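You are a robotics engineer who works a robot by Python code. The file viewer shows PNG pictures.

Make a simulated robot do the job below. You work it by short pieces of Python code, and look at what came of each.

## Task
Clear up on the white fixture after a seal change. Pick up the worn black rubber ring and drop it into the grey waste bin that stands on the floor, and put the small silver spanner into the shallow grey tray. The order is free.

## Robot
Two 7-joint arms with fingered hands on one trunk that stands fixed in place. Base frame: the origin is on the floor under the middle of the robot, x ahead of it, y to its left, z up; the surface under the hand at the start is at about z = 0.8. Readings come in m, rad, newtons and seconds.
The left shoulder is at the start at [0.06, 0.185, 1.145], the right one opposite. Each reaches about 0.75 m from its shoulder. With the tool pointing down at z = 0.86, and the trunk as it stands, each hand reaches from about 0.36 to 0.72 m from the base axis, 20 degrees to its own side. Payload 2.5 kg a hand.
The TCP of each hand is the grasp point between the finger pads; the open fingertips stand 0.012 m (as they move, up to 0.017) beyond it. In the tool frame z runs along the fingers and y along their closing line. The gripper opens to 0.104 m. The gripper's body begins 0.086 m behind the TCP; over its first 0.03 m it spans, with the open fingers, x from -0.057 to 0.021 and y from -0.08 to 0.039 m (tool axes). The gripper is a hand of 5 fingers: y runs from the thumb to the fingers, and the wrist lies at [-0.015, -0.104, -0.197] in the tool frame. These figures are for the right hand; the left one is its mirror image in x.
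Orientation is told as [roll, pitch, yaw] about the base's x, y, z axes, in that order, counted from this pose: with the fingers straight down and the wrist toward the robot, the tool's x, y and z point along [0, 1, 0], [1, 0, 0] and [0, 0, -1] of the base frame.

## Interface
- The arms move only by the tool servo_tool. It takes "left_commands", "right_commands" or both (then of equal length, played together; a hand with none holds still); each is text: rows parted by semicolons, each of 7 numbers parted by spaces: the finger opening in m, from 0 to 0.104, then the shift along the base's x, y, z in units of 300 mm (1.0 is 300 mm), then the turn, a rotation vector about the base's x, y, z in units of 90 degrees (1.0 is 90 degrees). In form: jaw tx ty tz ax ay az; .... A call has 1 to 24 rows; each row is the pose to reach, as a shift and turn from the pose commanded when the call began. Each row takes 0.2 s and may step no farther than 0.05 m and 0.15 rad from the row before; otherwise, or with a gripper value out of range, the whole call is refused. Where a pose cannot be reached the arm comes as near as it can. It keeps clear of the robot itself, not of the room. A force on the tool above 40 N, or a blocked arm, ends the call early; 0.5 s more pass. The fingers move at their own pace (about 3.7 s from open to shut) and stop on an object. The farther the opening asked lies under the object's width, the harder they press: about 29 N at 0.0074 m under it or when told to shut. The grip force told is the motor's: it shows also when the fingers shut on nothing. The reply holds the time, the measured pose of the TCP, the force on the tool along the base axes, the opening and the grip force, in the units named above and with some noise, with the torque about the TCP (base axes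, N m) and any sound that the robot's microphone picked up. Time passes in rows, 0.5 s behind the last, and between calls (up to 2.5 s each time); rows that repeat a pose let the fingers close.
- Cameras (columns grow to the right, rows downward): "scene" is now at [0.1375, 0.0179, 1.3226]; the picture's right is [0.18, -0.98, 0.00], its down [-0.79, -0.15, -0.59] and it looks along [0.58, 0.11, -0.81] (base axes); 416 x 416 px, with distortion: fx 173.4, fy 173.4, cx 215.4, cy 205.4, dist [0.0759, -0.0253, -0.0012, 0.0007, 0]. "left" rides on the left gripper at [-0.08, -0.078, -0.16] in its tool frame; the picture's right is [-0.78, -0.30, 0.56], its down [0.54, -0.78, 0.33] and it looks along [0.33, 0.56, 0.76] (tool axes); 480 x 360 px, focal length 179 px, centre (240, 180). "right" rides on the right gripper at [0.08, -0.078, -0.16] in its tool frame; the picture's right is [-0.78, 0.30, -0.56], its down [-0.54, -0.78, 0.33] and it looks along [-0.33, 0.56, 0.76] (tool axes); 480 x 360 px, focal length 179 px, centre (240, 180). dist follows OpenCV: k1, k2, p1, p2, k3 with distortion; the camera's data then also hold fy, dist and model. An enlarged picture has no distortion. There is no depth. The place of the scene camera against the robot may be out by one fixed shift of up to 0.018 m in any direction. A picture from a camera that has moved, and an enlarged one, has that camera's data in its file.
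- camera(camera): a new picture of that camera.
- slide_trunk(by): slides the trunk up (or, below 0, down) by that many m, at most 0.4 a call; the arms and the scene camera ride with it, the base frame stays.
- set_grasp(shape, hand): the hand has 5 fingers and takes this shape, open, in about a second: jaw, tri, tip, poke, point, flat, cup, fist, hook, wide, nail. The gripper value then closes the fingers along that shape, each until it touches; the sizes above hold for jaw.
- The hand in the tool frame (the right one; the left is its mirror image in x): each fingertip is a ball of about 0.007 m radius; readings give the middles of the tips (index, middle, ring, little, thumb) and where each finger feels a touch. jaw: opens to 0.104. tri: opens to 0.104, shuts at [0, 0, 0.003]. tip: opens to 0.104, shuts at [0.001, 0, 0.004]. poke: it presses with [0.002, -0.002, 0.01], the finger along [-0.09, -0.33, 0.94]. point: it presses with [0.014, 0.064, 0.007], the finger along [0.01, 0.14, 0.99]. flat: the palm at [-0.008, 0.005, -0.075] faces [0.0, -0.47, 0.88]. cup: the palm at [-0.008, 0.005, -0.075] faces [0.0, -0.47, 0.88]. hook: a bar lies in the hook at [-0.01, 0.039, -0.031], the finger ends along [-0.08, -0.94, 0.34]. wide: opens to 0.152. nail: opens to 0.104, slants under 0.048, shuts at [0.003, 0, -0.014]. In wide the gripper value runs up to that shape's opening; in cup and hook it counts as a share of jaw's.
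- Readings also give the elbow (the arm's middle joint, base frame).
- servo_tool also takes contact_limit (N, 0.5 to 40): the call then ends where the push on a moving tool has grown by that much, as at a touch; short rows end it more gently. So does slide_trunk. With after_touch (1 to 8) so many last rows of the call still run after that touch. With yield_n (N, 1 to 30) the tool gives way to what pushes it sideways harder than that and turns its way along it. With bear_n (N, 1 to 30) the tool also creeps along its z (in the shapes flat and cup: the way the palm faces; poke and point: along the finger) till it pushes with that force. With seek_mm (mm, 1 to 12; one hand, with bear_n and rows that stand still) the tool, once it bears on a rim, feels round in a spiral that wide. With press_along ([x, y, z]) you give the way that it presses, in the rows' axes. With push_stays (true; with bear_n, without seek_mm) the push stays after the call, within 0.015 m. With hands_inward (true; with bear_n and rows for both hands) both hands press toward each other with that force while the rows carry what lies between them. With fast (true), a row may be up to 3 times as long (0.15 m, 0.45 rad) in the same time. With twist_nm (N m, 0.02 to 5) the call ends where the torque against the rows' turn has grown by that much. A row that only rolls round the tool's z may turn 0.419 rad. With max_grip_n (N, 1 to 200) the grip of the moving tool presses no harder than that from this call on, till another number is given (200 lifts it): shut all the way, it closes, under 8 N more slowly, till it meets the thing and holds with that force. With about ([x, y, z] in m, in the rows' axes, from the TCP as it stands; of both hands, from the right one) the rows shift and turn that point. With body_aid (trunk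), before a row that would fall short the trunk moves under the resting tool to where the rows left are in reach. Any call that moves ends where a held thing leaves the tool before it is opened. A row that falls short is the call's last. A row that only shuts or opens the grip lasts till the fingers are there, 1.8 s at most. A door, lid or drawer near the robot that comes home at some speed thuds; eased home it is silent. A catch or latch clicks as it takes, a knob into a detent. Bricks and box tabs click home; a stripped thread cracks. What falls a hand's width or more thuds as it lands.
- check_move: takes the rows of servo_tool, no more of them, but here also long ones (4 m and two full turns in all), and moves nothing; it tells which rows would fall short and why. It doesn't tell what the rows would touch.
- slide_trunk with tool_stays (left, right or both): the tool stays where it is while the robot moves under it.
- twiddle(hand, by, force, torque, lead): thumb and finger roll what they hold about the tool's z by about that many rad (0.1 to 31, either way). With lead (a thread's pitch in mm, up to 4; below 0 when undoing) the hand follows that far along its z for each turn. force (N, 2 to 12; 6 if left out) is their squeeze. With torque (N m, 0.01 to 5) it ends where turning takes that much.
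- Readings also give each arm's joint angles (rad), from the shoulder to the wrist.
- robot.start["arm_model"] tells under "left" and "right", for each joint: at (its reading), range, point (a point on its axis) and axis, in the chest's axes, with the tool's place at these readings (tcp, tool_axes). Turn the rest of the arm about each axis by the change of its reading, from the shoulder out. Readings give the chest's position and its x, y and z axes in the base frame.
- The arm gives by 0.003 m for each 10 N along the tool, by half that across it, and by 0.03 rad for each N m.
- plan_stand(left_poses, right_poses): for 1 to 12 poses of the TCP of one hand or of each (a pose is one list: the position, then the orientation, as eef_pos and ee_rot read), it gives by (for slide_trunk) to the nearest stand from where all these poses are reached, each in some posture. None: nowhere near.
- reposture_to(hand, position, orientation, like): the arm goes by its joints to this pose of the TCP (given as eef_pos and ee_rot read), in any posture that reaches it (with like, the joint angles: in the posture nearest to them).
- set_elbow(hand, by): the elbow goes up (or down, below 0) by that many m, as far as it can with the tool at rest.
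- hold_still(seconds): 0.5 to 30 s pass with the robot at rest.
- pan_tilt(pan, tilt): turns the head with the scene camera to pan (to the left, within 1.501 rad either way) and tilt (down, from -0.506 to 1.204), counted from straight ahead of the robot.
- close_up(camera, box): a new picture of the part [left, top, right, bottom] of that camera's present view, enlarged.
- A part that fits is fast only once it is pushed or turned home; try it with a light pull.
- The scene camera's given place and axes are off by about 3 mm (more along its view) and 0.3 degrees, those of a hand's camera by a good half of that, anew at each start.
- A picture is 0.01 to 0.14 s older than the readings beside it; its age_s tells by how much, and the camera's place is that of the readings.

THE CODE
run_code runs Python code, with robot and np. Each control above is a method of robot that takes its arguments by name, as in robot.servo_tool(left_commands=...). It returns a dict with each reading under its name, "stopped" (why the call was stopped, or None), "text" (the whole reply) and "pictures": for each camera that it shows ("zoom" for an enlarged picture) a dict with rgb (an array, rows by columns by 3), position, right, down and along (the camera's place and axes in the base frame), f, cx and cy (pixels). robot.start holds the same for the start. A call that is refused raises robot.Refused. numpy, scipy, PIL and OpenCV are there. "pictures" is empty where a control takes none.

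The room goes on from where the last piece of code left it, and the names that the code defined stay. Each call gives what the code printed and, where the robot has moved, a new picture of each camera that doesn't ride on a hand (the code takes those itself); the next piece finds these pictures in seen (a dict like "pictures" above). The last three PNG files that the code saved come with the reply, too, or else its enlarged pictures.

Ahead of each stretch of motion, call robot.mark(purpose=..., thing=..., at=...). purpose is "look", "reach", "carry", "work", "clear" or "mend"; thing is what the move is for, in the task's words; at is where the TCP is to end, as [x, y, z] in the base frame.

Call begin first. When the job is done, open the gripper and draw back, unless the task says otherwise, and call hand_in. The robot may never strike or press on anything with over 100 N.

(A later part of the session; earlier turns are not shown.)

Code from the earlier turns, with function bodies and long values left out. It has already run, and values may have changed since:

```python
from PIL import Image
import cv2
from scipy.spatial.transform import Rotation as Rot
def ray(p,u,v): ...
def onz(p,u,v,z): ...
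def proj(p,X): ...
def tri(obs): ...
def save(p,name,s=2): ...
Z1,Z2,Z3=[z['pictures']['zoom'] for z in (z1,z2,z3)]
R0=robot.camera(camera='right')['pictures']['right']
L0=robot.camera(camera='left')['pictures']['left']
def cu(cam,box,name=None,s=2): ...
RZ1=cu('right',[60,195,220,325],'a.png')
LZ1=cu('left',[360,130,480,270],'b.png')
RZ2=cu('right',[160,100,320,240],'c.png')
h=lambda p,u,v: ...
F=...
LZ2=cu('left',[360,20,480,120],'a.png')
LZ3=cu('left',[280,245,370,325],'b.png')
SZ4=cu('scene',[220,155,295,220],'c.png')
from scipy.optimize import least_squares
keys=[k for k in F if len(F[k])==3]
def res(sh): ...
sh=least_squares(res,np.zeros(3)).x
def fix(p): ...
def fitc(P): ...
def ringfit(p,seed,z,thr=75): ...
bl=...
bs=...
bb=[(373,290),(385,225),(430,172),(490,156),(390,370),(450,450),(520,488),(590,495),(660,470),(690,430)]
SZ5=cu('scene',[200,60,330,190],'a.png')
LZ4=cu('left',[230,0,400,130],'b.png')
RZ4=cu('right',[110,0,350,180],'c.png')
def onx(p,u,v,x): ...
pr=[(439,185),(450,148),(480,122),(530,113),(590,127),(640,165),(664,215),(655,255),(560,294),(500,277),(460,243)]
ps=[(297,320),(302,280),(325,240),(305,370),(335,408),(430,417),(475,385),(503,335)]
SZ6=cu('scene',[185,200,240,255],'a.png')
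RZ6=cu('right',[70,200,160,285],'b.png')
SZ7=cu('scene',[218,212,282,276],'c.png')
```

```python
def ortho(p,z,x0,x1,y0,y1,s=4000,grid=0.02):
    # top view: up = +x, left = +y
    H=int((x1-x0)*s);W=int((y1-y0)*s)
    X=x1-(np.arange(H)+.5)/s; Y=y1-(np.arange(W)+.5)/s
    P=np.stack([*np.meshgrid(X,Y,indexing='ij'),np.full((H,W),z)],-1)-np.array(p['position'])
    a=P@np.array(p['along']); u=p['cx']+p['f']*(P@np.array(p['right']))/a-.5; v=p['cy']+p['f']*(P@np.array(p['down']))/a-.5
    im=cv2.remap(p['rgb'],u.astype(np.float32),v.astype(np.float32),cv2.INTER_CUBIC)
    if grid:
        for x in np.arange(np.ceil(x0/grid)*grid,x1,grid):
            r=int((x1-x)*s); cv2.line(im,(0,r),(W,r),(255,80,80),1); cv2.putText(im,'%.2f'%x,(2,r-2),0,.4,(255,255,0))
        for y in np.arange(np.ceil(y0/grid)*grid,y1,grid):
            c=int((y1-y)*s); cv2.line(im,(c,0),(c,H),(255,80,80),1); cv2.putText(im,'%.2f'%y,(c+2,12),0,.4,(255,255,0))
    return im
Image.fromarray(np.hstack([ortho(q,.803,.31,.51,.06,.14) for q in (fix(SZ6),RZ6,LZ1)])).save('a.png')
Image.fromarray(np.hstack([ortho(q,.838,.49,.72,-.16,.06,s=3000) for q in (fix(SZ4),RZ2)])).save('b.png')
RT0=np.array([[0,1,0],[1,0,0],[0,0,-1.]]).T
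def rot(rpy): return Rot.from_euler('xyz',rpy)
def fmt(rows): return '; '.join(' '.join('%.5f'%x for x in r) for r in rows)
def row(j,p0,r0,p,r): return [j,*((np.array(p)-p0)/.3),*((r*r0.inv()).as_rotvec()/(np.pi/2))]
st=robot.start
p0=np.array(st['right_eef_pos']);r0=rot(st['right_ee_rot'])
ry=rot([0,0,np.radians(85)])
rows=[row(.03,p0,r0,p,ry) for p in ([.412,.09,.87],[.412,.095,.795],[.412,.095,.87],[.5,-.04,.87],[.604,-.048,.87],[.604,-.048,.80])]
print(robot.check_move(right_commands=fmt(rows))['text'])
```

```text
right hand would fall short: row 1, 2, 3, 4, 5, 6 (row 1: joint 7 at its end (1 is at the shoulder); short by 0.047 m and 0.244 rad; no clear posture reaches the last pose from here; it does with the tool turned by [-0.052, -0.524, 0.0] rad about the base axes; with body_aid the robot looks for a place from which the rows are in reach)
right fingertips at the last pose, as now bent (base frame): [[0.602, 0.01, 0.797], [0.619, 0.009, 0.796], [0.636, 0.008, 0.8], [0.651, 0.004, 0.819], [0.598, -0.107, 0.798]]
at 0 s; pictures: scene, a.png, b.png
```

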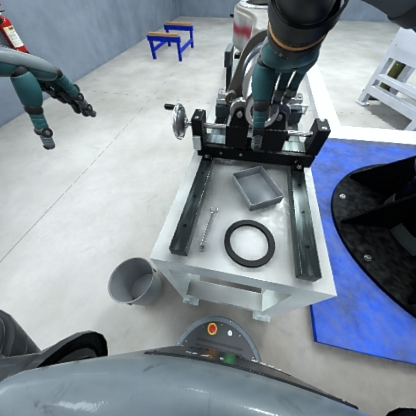

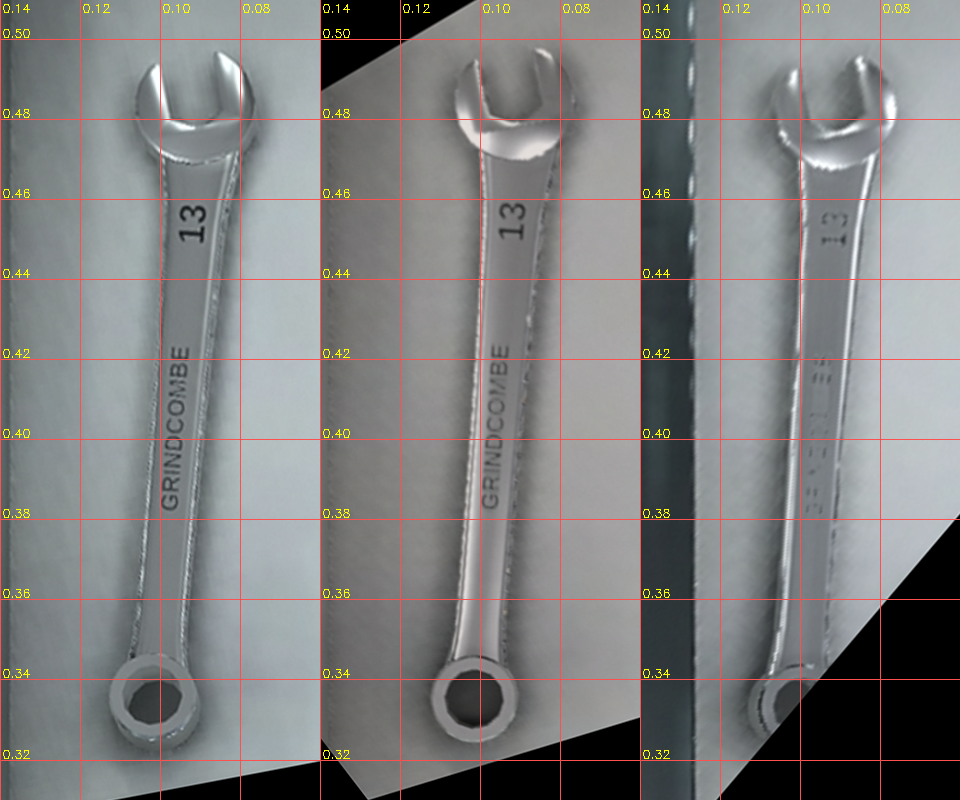

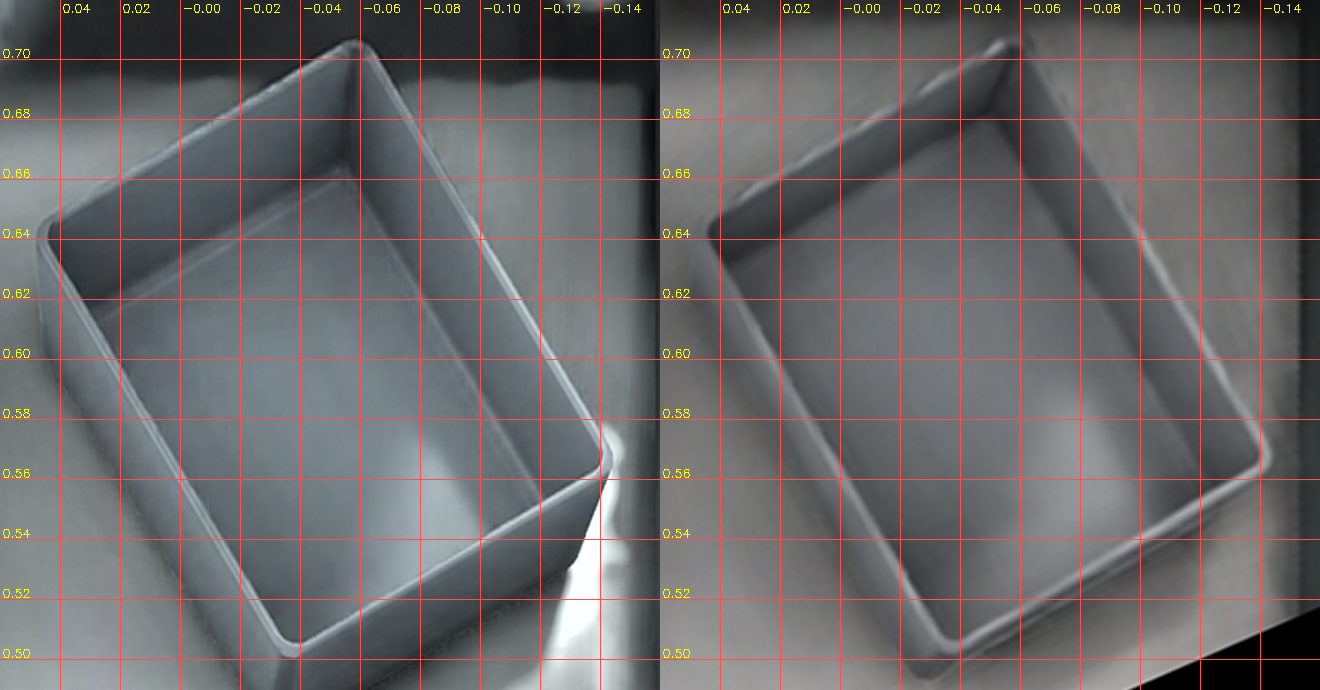

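```python
AM=robot.start['arm_model']
def fk(hand,q,chest=np.array([0.0048,0.0028,1.145]),all=False):
    m=AM[hand]; R=np.eye(3); t=np.zeros(3); pts=[]
    for i in range(7):
        p=np.array(m['point'][i]); a=np.array(m['axis'][i]); a/=np.linalg.norm(a)
        pts.append(R@p+t+chest)
        Ri=Rot.from_rotvec(a*(q[i]-m['at'][i])).as_matrix()
        t=R@(p-Ri@p)+t; R=R@Ri
    P=R@np.array(m['tcp'])+t+chest; RR=R@np.array(m['tool_axes']).T
    return (P,RR,np.array(pts)) if all else (P,RR)
def ik(hand,p,r,q0,dz=0,w=1e-3):
    lo,hi=np.array(AM[hand]['range']).T; Rt=r.as_matrix()@RT0; ch=np.array([0.0048,0.0028,1.145+dz])
    def f(q):
        P,R=fk(hand,q,ch); return np.r_[P-p,.3*Rot.from_matrix(R@Rt.T).as_rotvec(),w*(q-q0)]
    s=least_squares(f,np.clip(q0,lo+1e-3,hi-1e-3),bounds=(lo,hi),max_nfev=60)
    return s.x,np.linalg.norm(s.fun[:6]),np.minimum(s.x-lo,hi-s.x).min(),fk(hand,s.x,ch,True)[2][3]
rng=np.random.default_rng(0)
def explore(hand,p,r,dz=0,n=14):
    lo,hi=np.array(AM[hand]['range']).T; out=[]
    for i in range(n):
        q0=np.array(AM[hand]['at']) if i==0 else rng.uniform(lo,hi)
        q,e,mg,el=ik(hand,np.array(p),r,q0,dz)
        if e<.002: out.append((el[2],q,mg,el))
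    for o in sorted(out,key=lambda o:o[0]): print('  ',np.round(o[1],2),round(o[2],2),np.round(o[3],3))
for p in ([.412,.095,.795],[.604,-.048,.80]):
    for dz in (0,-.1):
        print('right',p,dz); explore('right',p,ry,dz)
y=float(np.radians(85))
print(robot.plan_stand(right_poses=[[.412,.095,.795,0,0,y],[.604,-.048,.80,0,0,y],[.604,-.048,.86,0,0,y]])['text'])
y2=float(np.radians(-95))
print(robot.plan_stand(left_poses=[[.412,.095,.795,0,0,y2],[.604,-.048,.80,0,0,y2],[.604,-.048,.86,0,0,y2]])['text'])
m=AM['right'];P=np.array(m['point']);print(np.linalg.norm(P[3]-P[1]),np.linalg.norm(P[5]-P[3]))
```

```text
right [0.412, 0.095, 0.795] 0
   [ 0.58 -0.03 -0.65  1.41  0.78 -1.43 -0.75] 0.37 [ 0.222 -0.162  0.929]
   [ 0.62  0.02 -0.73  1.41  0.85 -1.38 -0.71] 0.42 [ 0.231 -0.175  0.934]
   [ 0.69  0.08 -0.85  1.41 -2.2   1.3   2.5 ] 0.48 [ 0.243 -0.191  0.945]
   [ 1.38  0.23 -1.89  1.41 -1.44  0.58  2.72] 0.28 [ 0.322 -0.227  1.089]
   [ 1.78 -0.08 -2.57  1.41  0.33  0.24  1.51] 0.0 [ 0.326 -0.151  1.186]
right [0.412, 0.095, 0.795] -0.1
   [ 0.61 -0.32 -0.32  1.57  0.5  -1.86 -0.81] 0.08 [ 0.223 -0.092  0.848]
   [ 0.72 -0.09 -0.57  1.57  0.81 -1.69 -0.59] 0.31 [ 0.252 -0.149  0.856]
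   [ 0.92  0.13 -0.88  1.57  1.11 -1.44 -0.41] 0.53 [ 0.283 -0.203  0.891]
   [ 1.03  0.21 -1.05  1.57  1.23 -1.31 -0.35] 0.61 [ 0.296 -0.222  0.917]
   [ 2.08 -0.04 -2.51  1.57  0.22  0.34  1.77] 0.05 [ 0.303 -0.161  1.164]
right [0.604, -0.048, 0.8] 0
right [0.604, -0.048, 0.8] -0.1
by: None
by: None
0.2707895492813562 0.2558006450343705
at 0 s; pictures: scene
```

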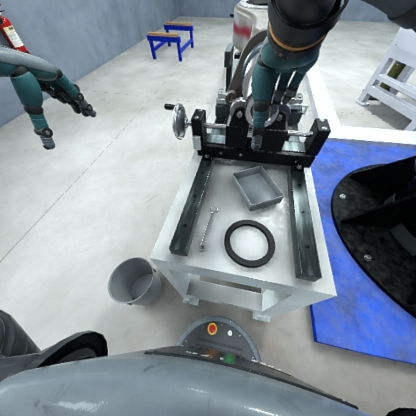

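```python
D=np.radians
yw=lambda a: rot([0,0,D(a)])
pl=np.array(st['left_eef_pos']);rl=rot(st['left_ee_rot'])
W=[([.41,.093,.85],-94.5),([.41,.094,.793],-94.5),([.41,.09,.86],-94.5),([.604,-.048,.86],-26),([.604,-.048,.797],-26),([.604,-.048,.86],-26),([.444,-.07,.86],-26),([.444,-.07,.80],-26),([.444,-.07,.9],-26),([.4,.4,.9],20),([.35,.58,.75],45),([.35,.58,.6],45)]
print(robot.check_move(left_commands=fmt([row(.024,pl,rl,p,yw(a)) for p,a in W]))['text'])
print(robot.check_move(right_commands=fmt([row(.104,p0,r0,[.41,-.27,1.15],r0)]))['text'])
q=np.array(AM['left']['at'])
for p,a in W:
    q,e,mg,el=ik('left',np.array(p),yw(a),q); print(p,a,np.round(q,2),round(e,4),round(mg,2),el)
S0=robot.start['pictures']['scene']
print(onz(fix(S0),331,200,.05),onz(fix(S0),342,196,.05),onz(fix(S0),369,258,.05),onz(R0,296,324,.05))
```

```text
every row is in reach
left fingertips at the last pose, as now bent (base frame): [[0.394, 0.616, 0.598], [0.383, 0.629, 0.597], [0.372, 0.642, 0.601], [0.359, 0.65, 0.62], [0.307, 0.538, 0.599]]
every row is in reach
right fingertips at the last pose, as now bent (base frame): [[0.467, -0.265, 1.147], [0.468, -0.282, 1.146], [0.468, -0.299, 1.15], [0.466, -0.314, 1.169], [0.35, -0.27, 1.148]]
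[0.41, 0.093, 0.85] -94.5 [ 0.74  0.62 -0.72  1.65  1.46 -1.48 -0.95] 0.0 0.53 [0.2252 0.3333 0.9889]
[0.41, 0.094, 0.793] -94.5 [ 0.65  0.6  -0.75  1.55  1.41 -1.38 -1.08] 0.0 0.63 [0.2133 0.3267 0.9717]
[0.41, 0.09, 0.86] -94.5 [ 0.76  0.62 -0.72  1.67  1.47 -1.49 -0.92] 0.0 0.52 [0.2288 0.3326 0.9921]
[0.604, -0.048, 0.86] -26 [ 1.1  -0.05 -0.88  0.84  0.61 -1.08  0.23] 0.0 0.35 [0.3069 0.1563 1.0366]
[0.604, -0.048, 0.797] -26 [ 1.04 -0.11 -0.9   0.64  0.6  -0.88  0.17] 0.0 0.29 [0.2979 0.1408 1.0227]
[0.604, -0.048, 0.86] -26 [ 1.1  -0.05 -0.88  0.84  0.61 -1.08  0.23] 0.0 0.35 [0.3069 0.1563 1.0366]
[0.444, -0.07, 0.86] -26 [ 0.77  0.13 -0.99  1.76  0.36 -1.52  0.66] 0.0 0.49 [0.2573 0.204  0.9601]
[0.444, -0.07, 0.8] -26 [ 0.68  0.15 -1.05  1.66  0.28 -1.34  0.66] 0.0 0.55 [0.238  0.2091 0.9421]
[0.444, -0.07, 0.9] -26 [ 0.85  0.1  -0.95  1.8   0.42 -1.63  0.66] 0.0 0.38 [0.2715 0.1977 0.9758]
[0.4, 0.4, 0.9] 20 [ 0.1   0.62  0.46  2.04  0.54 -1.69  0.2 ] 0.0 0.31 [0.1015 0.3503 0.9343]
[0.35, 0.58, 0.75] 45 [-0.02  0.61  0.66  1.34  0.41 -1.06  0.13] 0.0 0.94 [0.0722 0.35   0.9305]
[0.35, 0.58, 0.6] 45 [ 0.31  0.59  0.56  0.41  0.55 -0.41 -0.3 ] 0.0001 0.38 [0.1438 0.345  0.9429]
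[ 1.298  -0.8195  0.05  ] [ 1.3641 -0.9224  0.05  ] [ 0.7908 -0.9714  0.05  ] [ 0.4031 -1.3922  0.05  ]
at 0 s; pictures: scene
```

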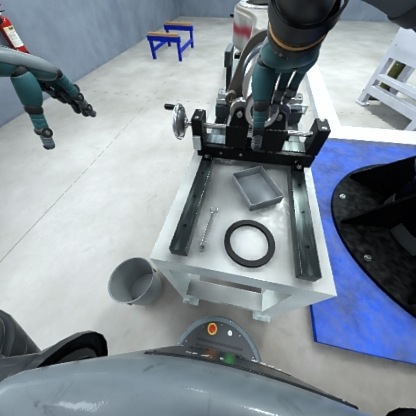

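```python
from scipy.special import comb
cur={'left':[np.array(st['left_eef_pos']),rot(st['left_ee_rot'])],'right':[np.array(st['right_eef_pos']),rot(st['right_ee_rot'])]}
def bez(P,s):
    n=len(P)-1; return sum(comb(n,i)*s**i*(1-s)**(n-i)*np.array(P[i],float) for i in range(n+1))
sm=lambda t:(lambda u:3*u*u-2*u**3)(np.clip(t,0,1))
def path(hand,ctrl,r1,j,n,rt=(0,1),ease=sm):
    p0,r0=cur[hand]; rv=(r1*r0.inv()).as_rotvec(); rows=[]
    for i in range(1,n+1):
        t=i/n; p=bez([p0]+list(ctrl),ease(t)); r=Rot.from_rotvec(rv*sm((t-rt[0])/(rt[1]-rt[0])))*r0
        rows.append(row(j(t) if callable(j) else j,p0,r0,p,r))
    A=np.vstack([np.zeros(7),rows]); d=np.diff(A,axis=0)
    assert np.linalg.norm(d[:,1:4],axis=1).max()*.3<.05 and np.linalg.norm(d[:,4:],axis=1).max()*np.pi/2<.15,(np.linalg.norm(d[:,1:4],axis=1).max()*.3,np.linalg.norm(d[:,4:],axis=1).max()*np.pi/2)
    return rows
def go(left=None,right=None,meas=False,**kw):
    global last
    a={}
    if left is not None:a['left_commands']=fmt(left)
    if right is not None:a['right_commands']=fmt(right)
    last=r=robot.servo_tool(**a,**kw)
    for hd,rows in (('left',left),('right',right)):
        if rows is None: continue
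        if r['stopped'] or meas: cur[hd]=[np.array(r[hd+'_eef_pos']),rot(r[hd+'_ee_rot'])]
        else:
            e=np.array(rows[-1]); cur[hd]=[cur[hd][0]+e[1:4]*.3,Rot.from_rotvec(e[4:]*np.pi/2)*cur[hd][1]]
    return r
def show(r):
    print('stopped',r['stopped'])
    print('\n'.join(l for l in r['text'].split('\n') if not l.startswith(('right_','chest axes','head'))))
robot.mark(purpose='reach',thing='small silver spanner',at=[.41,.095,.795])
r=robot.set_grasp(shape='nail',hand='left'); print(r['left_fingertips'])
r=go(left=path('left',[[.41,.2,1.02],[.41,.093,.94],[.41,.093,.85]],yw(-94.5),.023,18),
     right=path('right',[[.41,-.27,1.15]],cur['right'][1],.104,18,ease=lambda t:sm(t/.7)))
show(r); print(r['right_eef_pos'],r['pictures'].keys())
L1=robot.camera(camera='left')['pictures']['left'];save(L1,'a.png')
SA=cu('scene',[150,160,250,260],'b.png')
R1=robot.camera(camera='right')['pictures']['right'];save(R1,'c.png')
```

```text
[[0.0002, 0.0586, 0.0024], [0.0096, -0.003, -0.0431], [0.0254, -0.0083, -0.05], [0.036, -0.0096, -0.0567], [0.0007, -0.0591, 0.0027]]
stopped None
clock: 5.6
left_eef_pos: [0.4102, 0.0919, 0.8526]
left_ee_rot: [-0.002, 0.004, -1.647]
left_ft_force: [-0.7, -0.9, -0.8]
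left_wrist_torque: [0.01, 0.03, 0.01]
left_gripper_width: 0.0237
left_gripper_force: 0.1
left_shape: nail
left_fingertips: [[-0.0019, 0.0184, -0.0142], [0.0089, -0.0037, -0.0472], [0.0243, -0.0069, -0.0545], [0.0362, -0.0074, -0.0619], [-0.0026, -0.0192, -0.0142]]
left_joint angles: [0.775, 0.661, -0.77, 1.676, 1.497, -1.443, -0.93]
left_elbow: [0.229, 0.3403, 0.9986]
left joints allow a turn about the tool's z of: [2.443, -2.094]
right joints allow a turn about the tool's z of: [2.094, -0.349]
trunk travel left (down, up): [-0.7, 0.15]
chest position: [0.004, -0.0001, 1.1448]
[0.4106, -0.2713, 1.1503] dict_keys([])
at 6 s; pictures: scene, a.png, b.png, c.png
```

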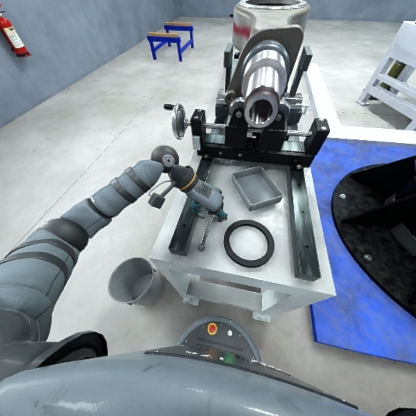

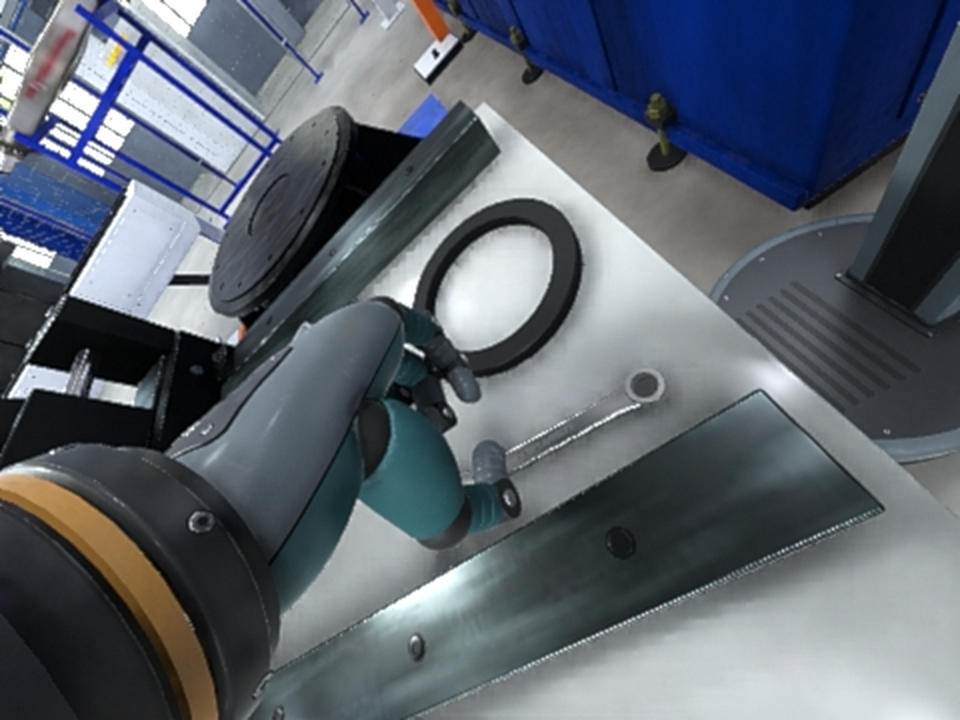

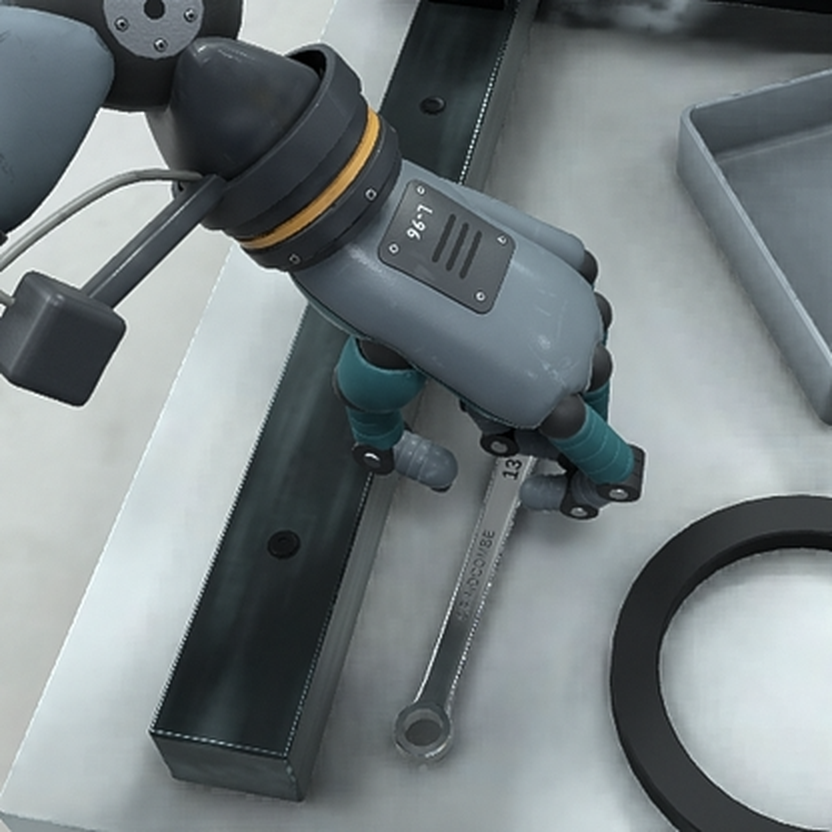

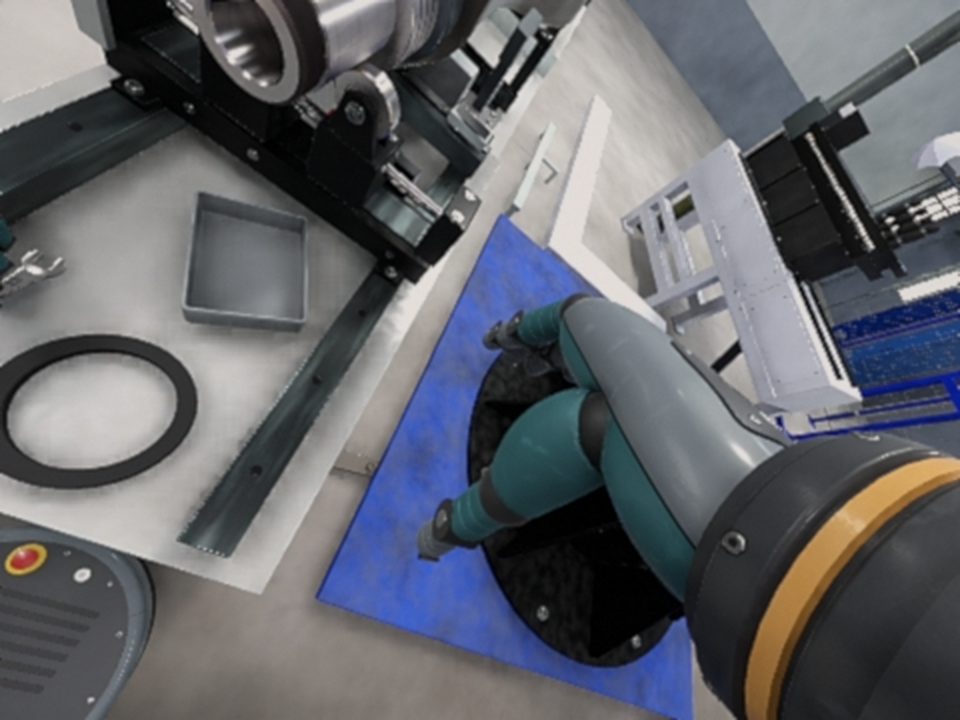

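```python
LA=cu('left',[190,155,350,285],'a.png')
SB=cu('scene',[180,195,235,250],'b.png')
LB=cu('left',[205,200,295,280],'c.png')
def tips(r,hand='left'):
    R=rot(r[hand+'_ee_rot']).as_matrix()@RT0
    return np.array(r[hand+'_fingertips'])@R.T+np.array(r[hand+'_eef_pos'])
T=tips(r);print(T)
for q in (LA,fix(SB),LB): print(q['position'],[proj(q,T[i])*2 for i in (0,4)])
```

```text
[[0.4069 0.0736 0.8667]
 [0.4194 0.0947 0.8998]
 [0.435  0.0967 0.9071]
 [0.447  0.0963 0.9145]
 [0.4091 0.1112 0.8669]]
[0.3363 0.1742 1.0114] [array([267.0543, 222.626 ]), array([330.2419, 403.3034])]
[0.1336 0.0178 1.3141] [array([517.1435, 359.688 ]), array([336.4902, 321.1074])]
[0.3363 0.1742 1.0114] [array([314.037 , -43.1306]), array([416.7185, 250.4747])]
at 6 s; pictures: a.png, b.png, c.png
```

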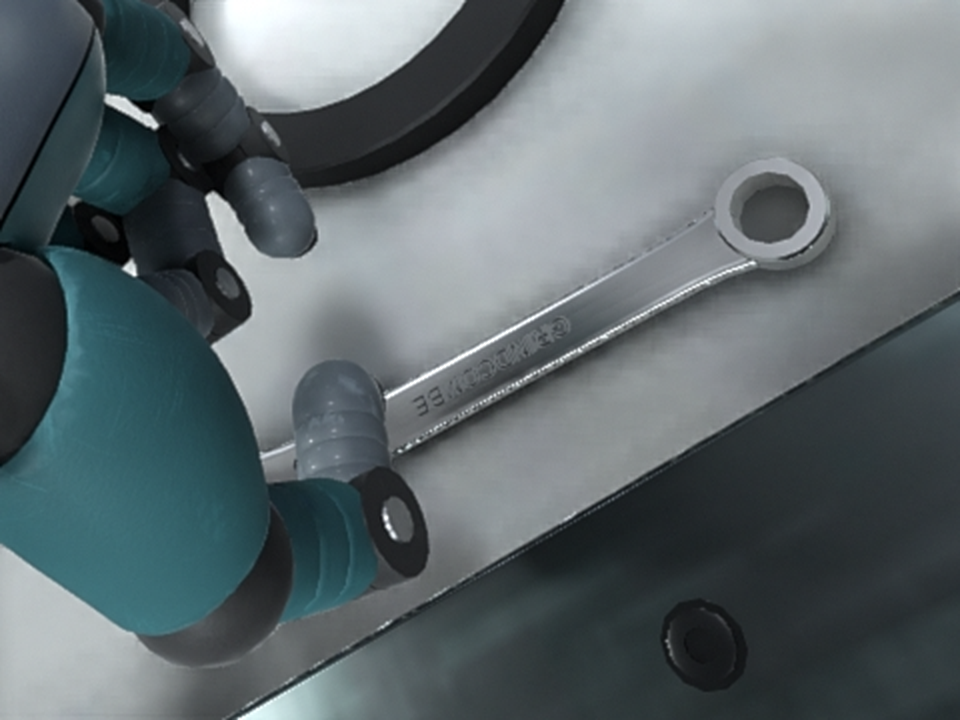

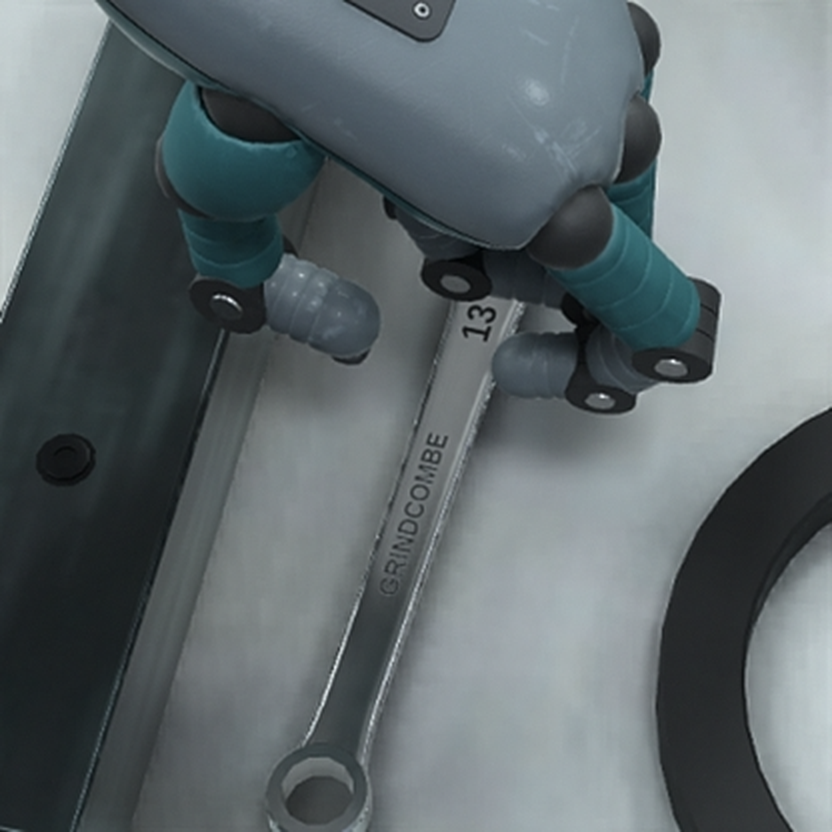

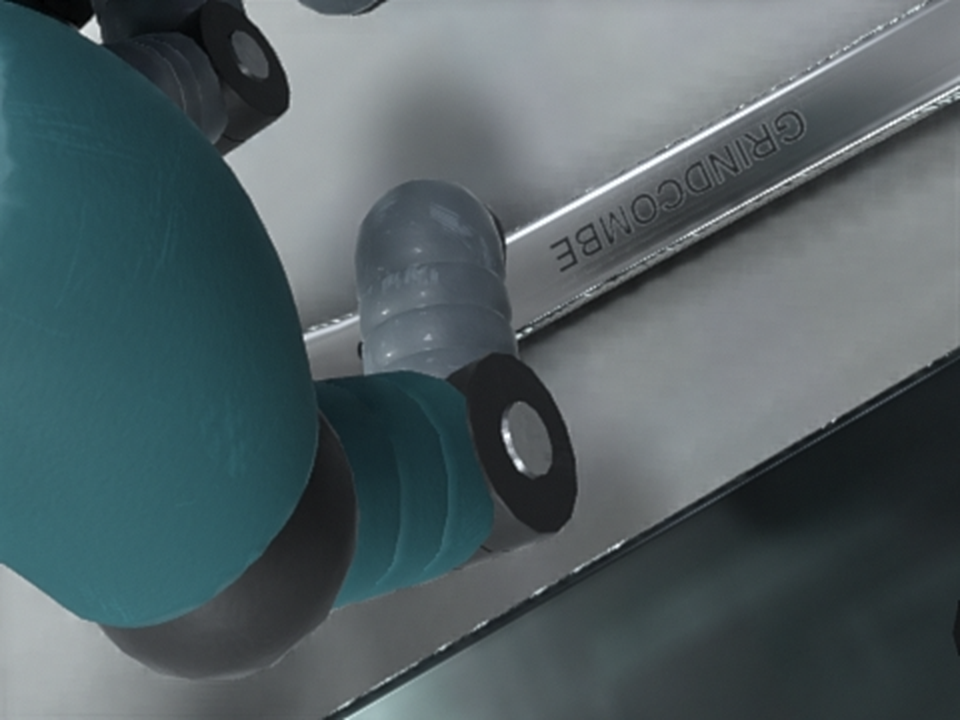

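```python
fS=fix(SB)
print('thumb IP pin',tri([h(LA,397,519),h(fS,226,302)]))
print('thumb tip',tri([h(LA,338,405),h(fS,342,320)]))
print('thumb MCP',tri([h(LA,205,580),h(fS,222,160)]))
print('idx DIP pin',tri([h(LA,270,133),h(fS,600,400)]))
print('idx PIP pin',tri([h(LA,194,38),h(fS,672,368)]))
print('idx tip',tri([h(LA,279,222),h(fS,525,367)]))
print('G',tri([h(LA,561,326),h(fS,389,588),h(RZ6,393,430)]))
print('E',tri([h(LA,422,405),h(fS,436,440),h(RZ6,505,292)]))
print('ring end',tri([h(LA,772,207),h(fS,317,785),h(RZ6,222,637)]))
print('bolt',tri([h(LA,704,644),h(fS,65,458),h(RZ6,65,312)]))
for u,v in [(225,718),(600,505),(958,290)]: print('rail',onz(LA,u/2,v/2,.838),onz(LA,u/2,v/2,.84))
```

```text
thumb IP pin (array([0.406 , 0.1336, 0.8699]), [0.0014, 0.0014])
thumb tip (array([0.4102, 0.1107, 0.8643]), [0.0009, 0.0009])
thumb MCP (array([0.4219, 0.1353, 0.8976]), [0.0006, 0.0006])
idx DIP pin (array([0.4   , 0.0559, 0.8661]), [0.001, 0.001])
idx PIP pin (array([0.3977, 0.0419, 0.8859]), [0.001, 0.001])
idx tip (array([0.4071, 0.0723, 0.8629]), [0.0007, 0.0007])
G (array([0.384 , 0.0979, 0.8015]), [0.0014, 0.0007, 0.0007])
E (array([0.4219, 0.0953, 0.8011]), [0.0014, 0.001, 0.0006])
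ring end (array([0.3347, 0.1022, 0.807 ]), [0.0023, 0.0013, 0.0011])
bolt (array([0.3819, 0.1644, 0.8392]), [0.0016, 0.001, 0.0007])
rail [0.4704 0.1397 0.838 ] [0.4688 0.1401 0.84  ]
rail [0.3844 0.1405 0.838 ] [0.3838 0.1409 0.84  ]
rail [0.32   0.1397 0.838 ] [0.3202 0.1401 0.84  ]
at 6 s; pictures: none, as the robot has not moved
```

```python
LC=cu('left',[195,90,305,195],'a.png')
RC=cu('right',[0,155,110,255],'b.png')
SC=cu('scene',[218,212,282,276])
Image.fromarray(np.hstack([ortho(q,.808,.29,.47,-.13,.05,s=2600) for q in (fix(SC),LC,RC)])).save('c.png')
top=[(158,335),(185,250),(260,185),(380,155),(500,180),(600,250),(655,340),(668,440),(630,545),(540,612),(430,628),(300,595),(200,505),(160,410)]
print('inner top',fitc([onz(fix(SZ7),u/2,v/2,.808) for u,v in top]))
out=[(87,340),(120,230),(230,132),(380,99),(550,145),(680,260),(744,430),(690,595),(570,680),(440,704),(290,675),(160,580),(100,470)]
print('outer top',fitc([onz(fix(SZ7),u/2,v/2,.808) for u,v in out]))
a=onz(fix(SZ7),380/2,155/2,.808)
for z in (.8,.798,.796,.794): print(a,onz(fix(SZ7),378/2,182/2,z))
```

```text
inner top (array([ 0.3835, -0.0407,  0.0614]), np.float64(0.0007902722078848706))
outer top (array([ 0.3831, -0.0402,  0.0782]), np.float64(0.0011198367693303207))
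[ 0.4435 -0.0288  0.808 ] [ 0.4403 -0.0297  0.8   ]
[ 0.4435 -0.0288  0.808 ] [ 0.4415 -0.0299  0.798 ]
[ 0.4435 -0.0288  0.808 ] [ 0.4427 -0.0301  0.796 ]
[ 0.4435 -0.0288  0.808 ] [ 0.4439 -0.0303  0.794 ]
at 6 s; pictures: a.png, b.png, c.png
```

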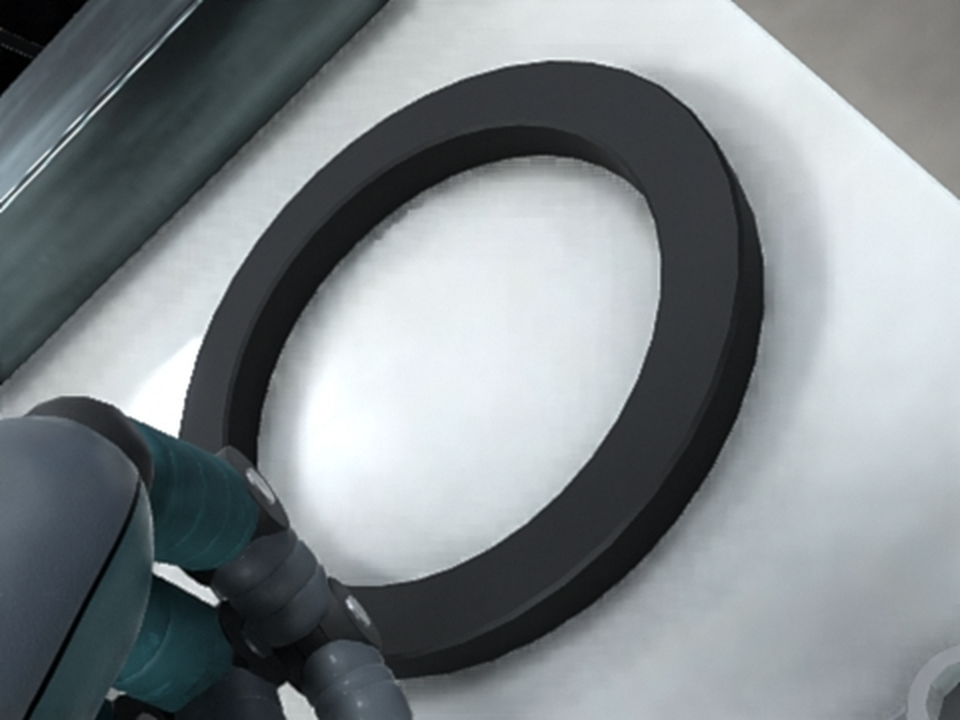

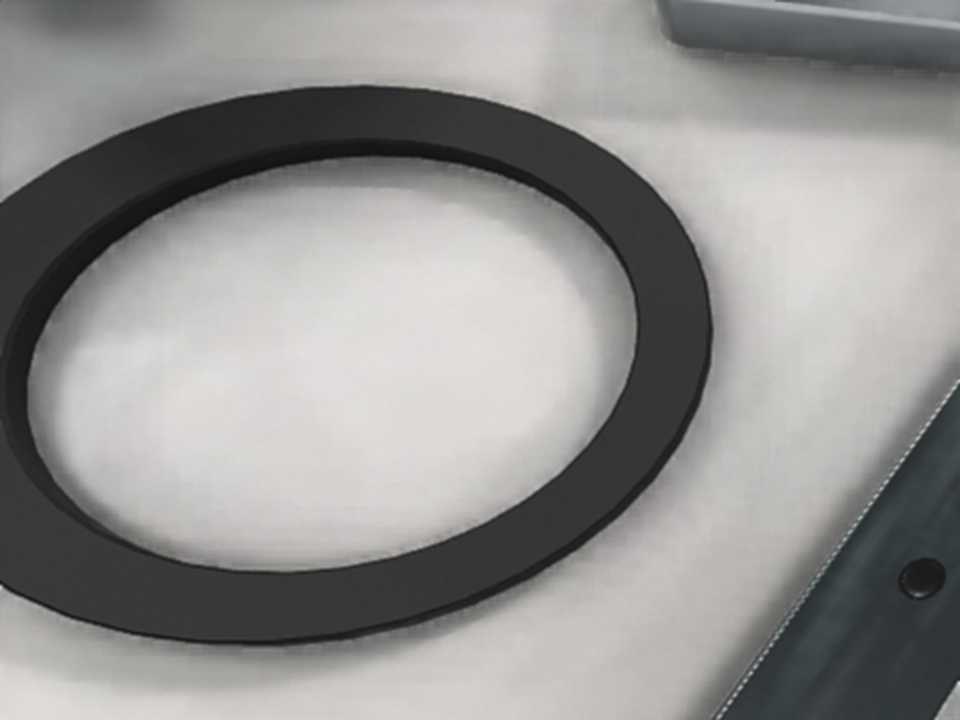

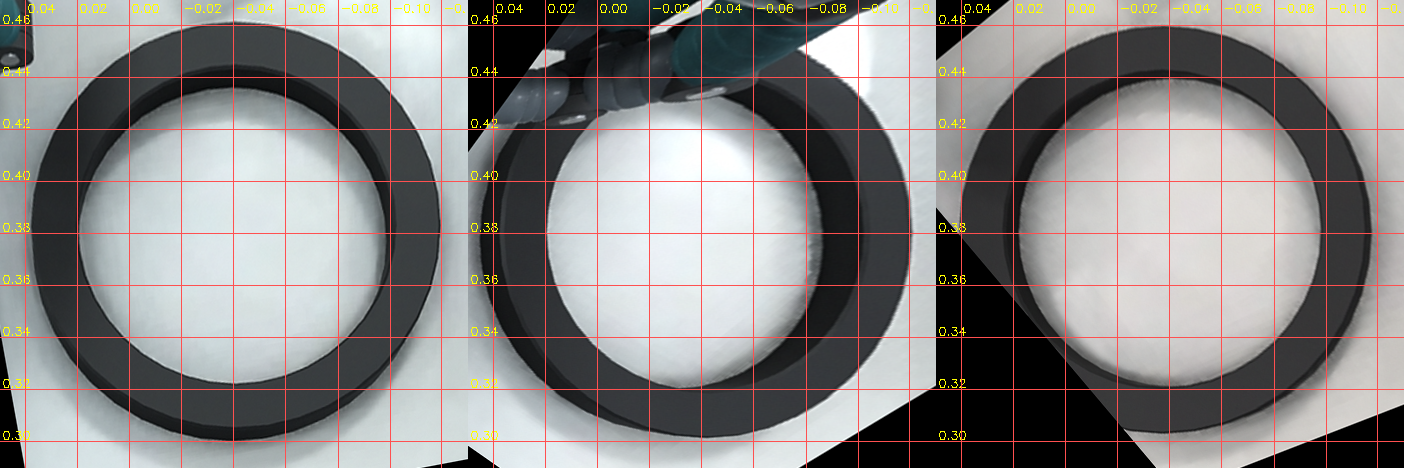

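```python
G=np.array([.3895,.030,.795])
robot.mark(purpose='reach',thing='worn black rubber ring',at=list(G))
r=go(left=path('left',[[G[0],G[1],.85],[G[0],G[1],.835],[G[0],G[1],.806]],yw(-94.5),.032,7))
show(r); print(tips(r))
LD=cu('left',[185,140,305,260],'a.png')
SD=cu('scene',[195,205,265,275],'b.png')
```

```text
stopped None
clock: 7.3
left_eef_pos: [0.3884, 0.0284, 0.8066]
left_ee_rot: [-0.003, 0.004, -1.647]
left_ft_force: [0.2, -0.1, -0.1]
left_wrist_torque: [0.0, 0.0, -0.02]
left_gripper_width: 0.0326
left_gripper_force: 0.1
left_shape: nail
left_fingertips: [[-0.0025, 0.0238, -0.0139], [0.0089, -0.0037, -0.0472], [0.0243, -0.0069, -0.0545], [0.0362, -0.0074, -0.0619], [-0.0012, -0.0247, -0.0147]]
left_joint angles: [0.703, 0.525, -0.88, 1.688, 1.33, -1.325, -0.838]
left_elbow: [0.2253, 0.3074, 0.9679]
left joints allow a turn about the tool's z of: [2.443, -2.269]
trunk travel left (down, up): [-0.7, 0.15]
chest position: [0.0039, -0.0005, 1.1448]
[[0.3841 0.0048 0.8204]
 [0.3977 0.0312 0.8538]
 [0.4133 0.0332 0.8611]
 [0.4252 0.0328 0.8684]
 [0.3891 0.0531 0.8214]]
at 7 s; pictures: scene, a.png, b.png
```

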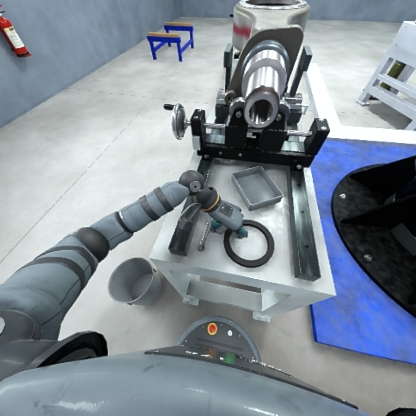

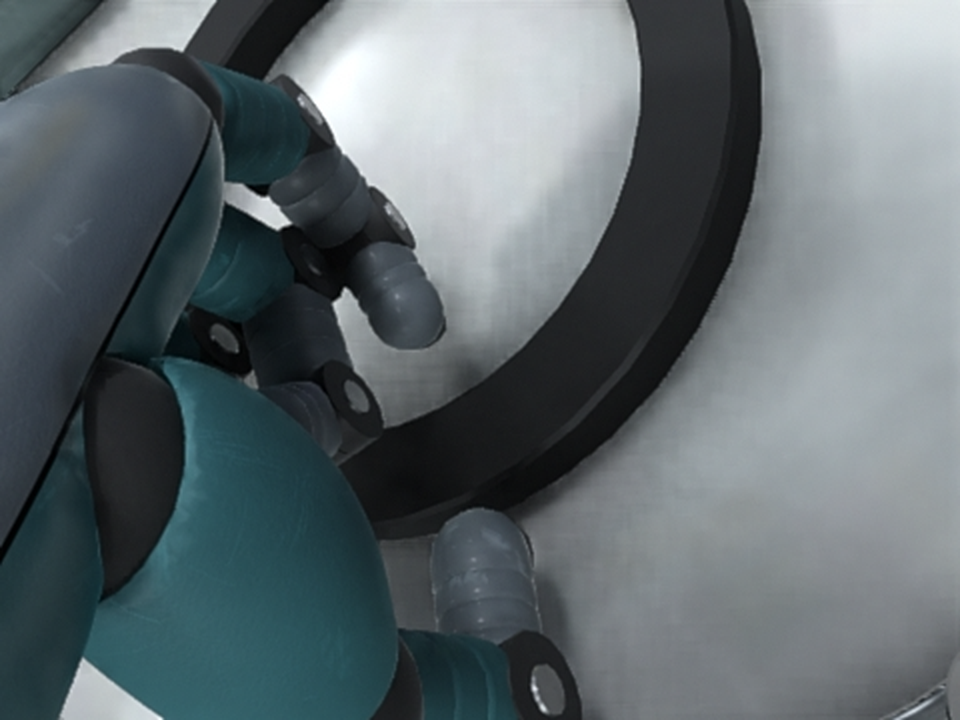

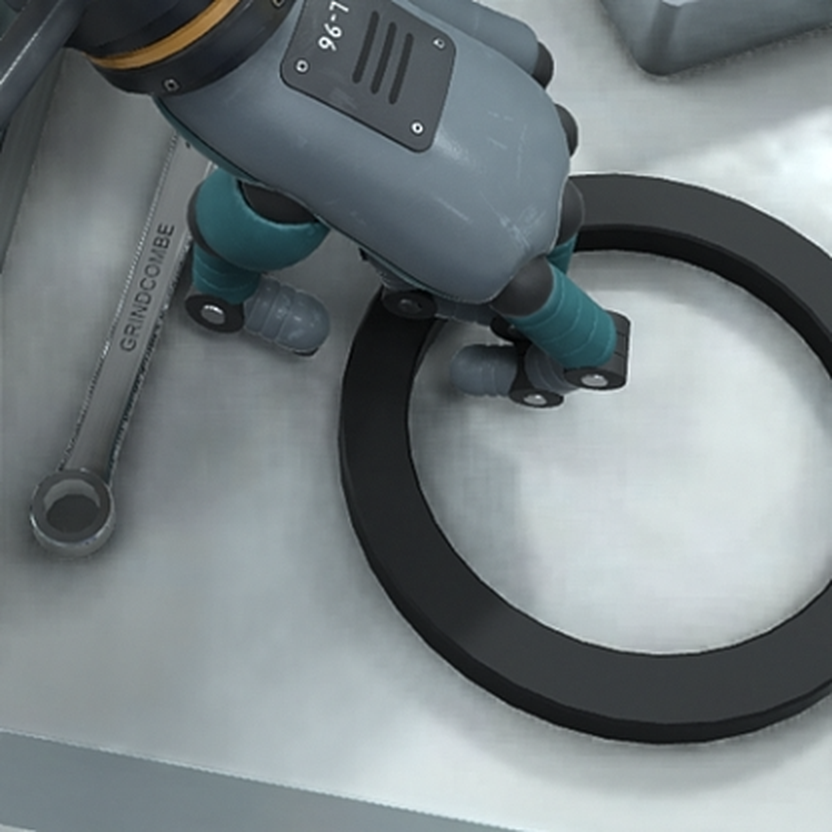

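```python
def lin(j,d,n): return [[j,*(np.array(d)*i/n/.3),0,0,0] for i in range(1,n+1)]
def still(j,n): return [[j,0,0,0,0,0,0]]*n
r=go(left=lin(.032,[0,0,-.021],9),contact_limit=3)
show(r)
if r['stopped'] and r['left_eef_pos'][2]<.799:
    r=go(left=still(0.0,3),max_grip_n=18,bear_n=2,meas=True)
    show(r); print(tips(r))
LD=cu('left',[185,140,305,260],'a.png')
SD=cu('scene',[195,205,265,275],'b.png')
```

```text
stopped stopped in row 8 (left hand): the force on the tool changed by as much as was asked; the commanded pose now lies on the row's line, as far along as the tool got
clock: 9.4
left_eef_pos: [0.3886, 0.0285, 0.794]
left_ee_rot: [-0.003, 0.004, -1.647]
left_ft_force: [-0.3, -0.1, 0.7]
left_wrist_torque: [-0.02, 0.04, 0.03]
left_gripper_width: 0.033
left_gripper_force: 0.0
left_shape: nail
left_fingertips: [[-0.0025, 0.0238, -0.0139], [0.0089, -0.0037, -0.0472], [0.0243, -0.0069, -0.0545], [0.0362, -0.0074, -0.0619], [-0.0012, -0.0247, -0.0147]]
left_touch: [[-0.0054, 0.0193, -0.0071], -, -, -, -]
left_joint angles: [0.684, 0.517, -0.888, 1.656, 1.318, -1.297, -0.867]
left_elbow: [0.2218, 0.3051, 0.9681]
left joints allow a turn about the tool's z of: [2.443, -2.443]
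trunk travel left (down, up): [-0.7, 0.15]
chest position: [0.0038, -0.0004, 1.1448]
stopped in row 8 (left hand): the force on the tool changed by as much as was asked; the commanded pose now lies on the row's line, as far along as the tool got
stopped None
clock: 11.6
left_eef_pos: [0.3863, 0.0277, 0.7933]
left_ee_rot: [-0.006, -0.001, -1.653]
left_ft_force: [-2.1, 0.6, 4.9]
left_mean force: [-0.42, 0.66, 3.29]
left_wrist_torque: [-0.1, 0.06, -0.09]
left_gripper_width: 0.0101
left_gripper_force: 18.3
left_shape: nail
left_fingertips: [[-0.0034, 0.0124, -0.013], [0.009, -0.0032, -0.0563], [0.0248, -0.0075, -0.0618], [0.0358, -0.0063, -0.0673], [-0.0014, -0.0148, -0.0145]]
left_touch: [[0.0001, 0.0075, -0.0069], -, -, -, [0.0, -0.0102, -0.0115]]
left_joint angles: [0.682, 0.518, -0.887, 1.655, 1.325, -1.299, -0.874]
left_elbow: [0.2218, 0.3051, 0.9681]
left joints allow a turn about the tool's z of: [2.443, -2.443]
trunk travel left (down, up): [-0.7, 0.15]
chest position: [0.0032, -0.0004, 1.1458]
[[0.382  0.0156 0.8063]
 [0.3959 0.0302 0.8495]
 [0.412  0.0332 0.8549]
 [0.4229 0.0311 0.8604]
 [0.3862 0.0426 0.8078]]
at 12 s; pictures: scene, a.png, b.png
```

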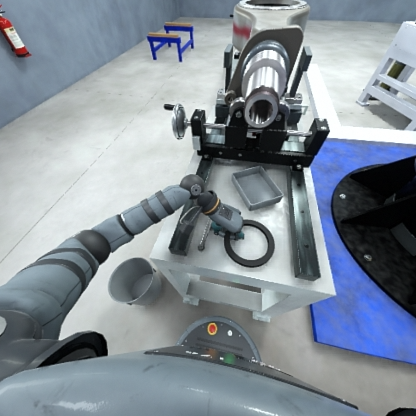

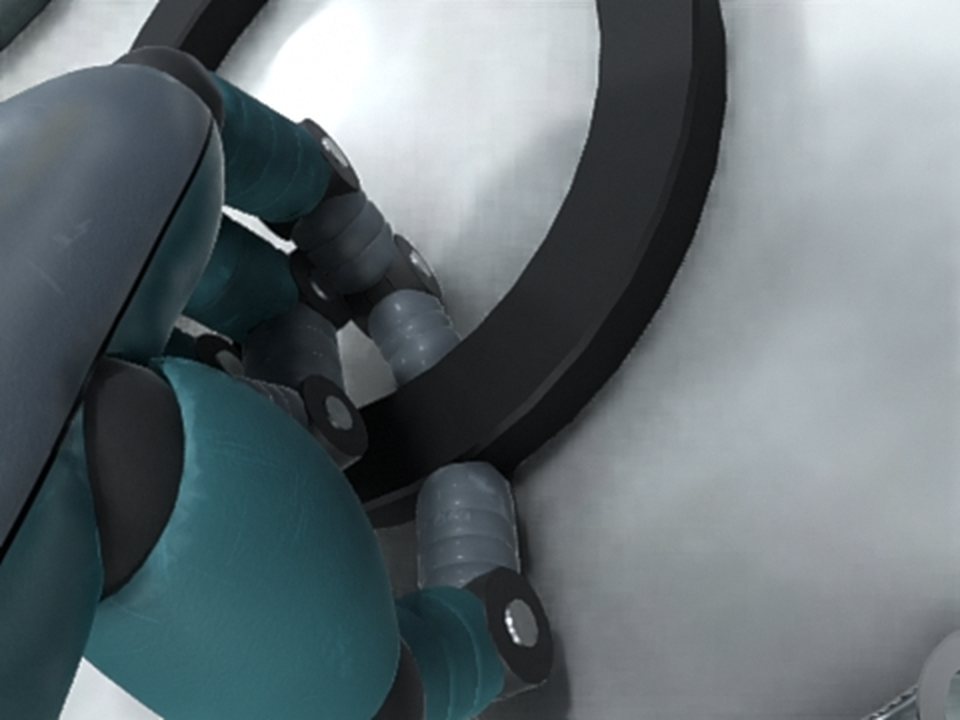

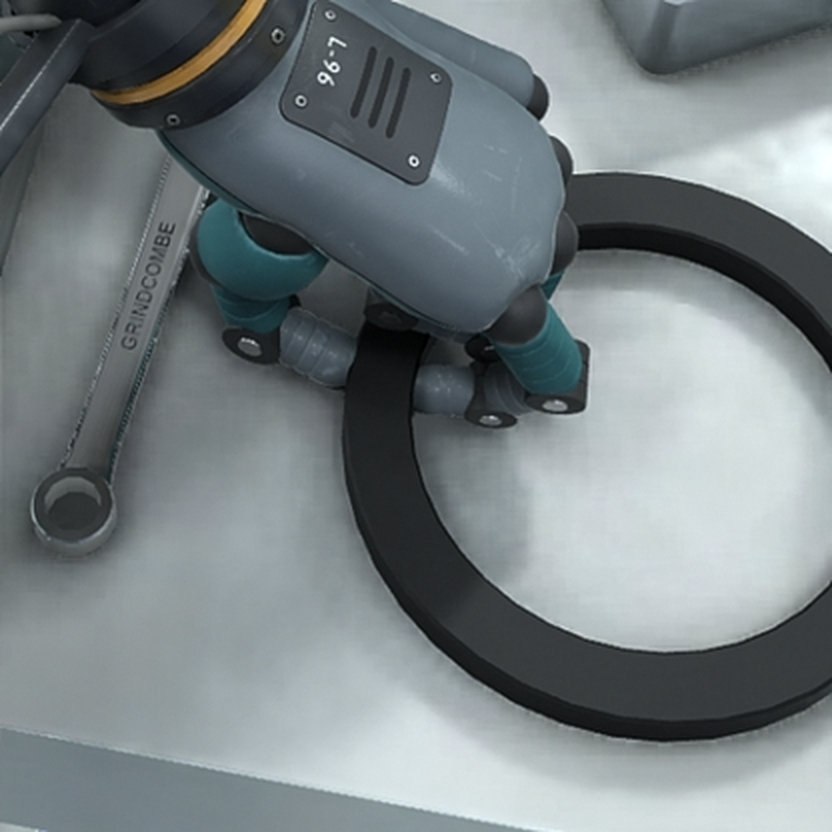

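```python
robot.mark(purpose='carry',thing='worn black rubber ring',at=[.245,.49,.36])
rows=[[0,0,0,z/.3,0,0,0] for z in (.005,.013,.021,.031,.045,.062,.08,.095,.105)]
r=go(left=rows)
show(r)
LD=robot.camera(camera='left')['pictures']['left'];save(LD,'a.png')
SD=cu('scene',[185,170,295,280],'b.png')
RD=cu('right',[0,90,160,260],'c.png')
```

```text
stopped None
clock: 13.8
left_eef_pos: [0.387, 0.0265, 0.9002]
left_ee_rot: [-0.003, 0.002, -1.65]
left_ft_force: [0.5, -0.3, -2.5]
left_wrist_torque: [0.12, 0.01, -0.03]
left_gripper_width: 0.0089
left_gripper_force: 18.0
left_shape: nail
left_fingertips: [[-0.003, 0.0118, -0.0124], [0.0093, -0.0017, -0.0587], [0.0259, -0.0035, -0.065], [0.0373, -0.0059, -0.0697], [-0.0035, -0.0153, -0.0149]]
left_touch: [[-0.0017, 0.0076, -0.0081], -, -, -, [0.0005, -0.0087, -0.0082]]
left_joint angles: [0.867, 0.534, -0.805, 1.82, 1.436, -1.496, -0.644]
left_elbow: [0.2528, 0.3088, 0.9989]
left joints allow a turn about the tool's z of: [2.618, -1.745]
trunk travel left (down, up): [-0.7, 0.15]
chest position: [0.0044, -0.0012, 1.1445]
at 14 s; pictures: scene, a.png, b.png, c.png
```

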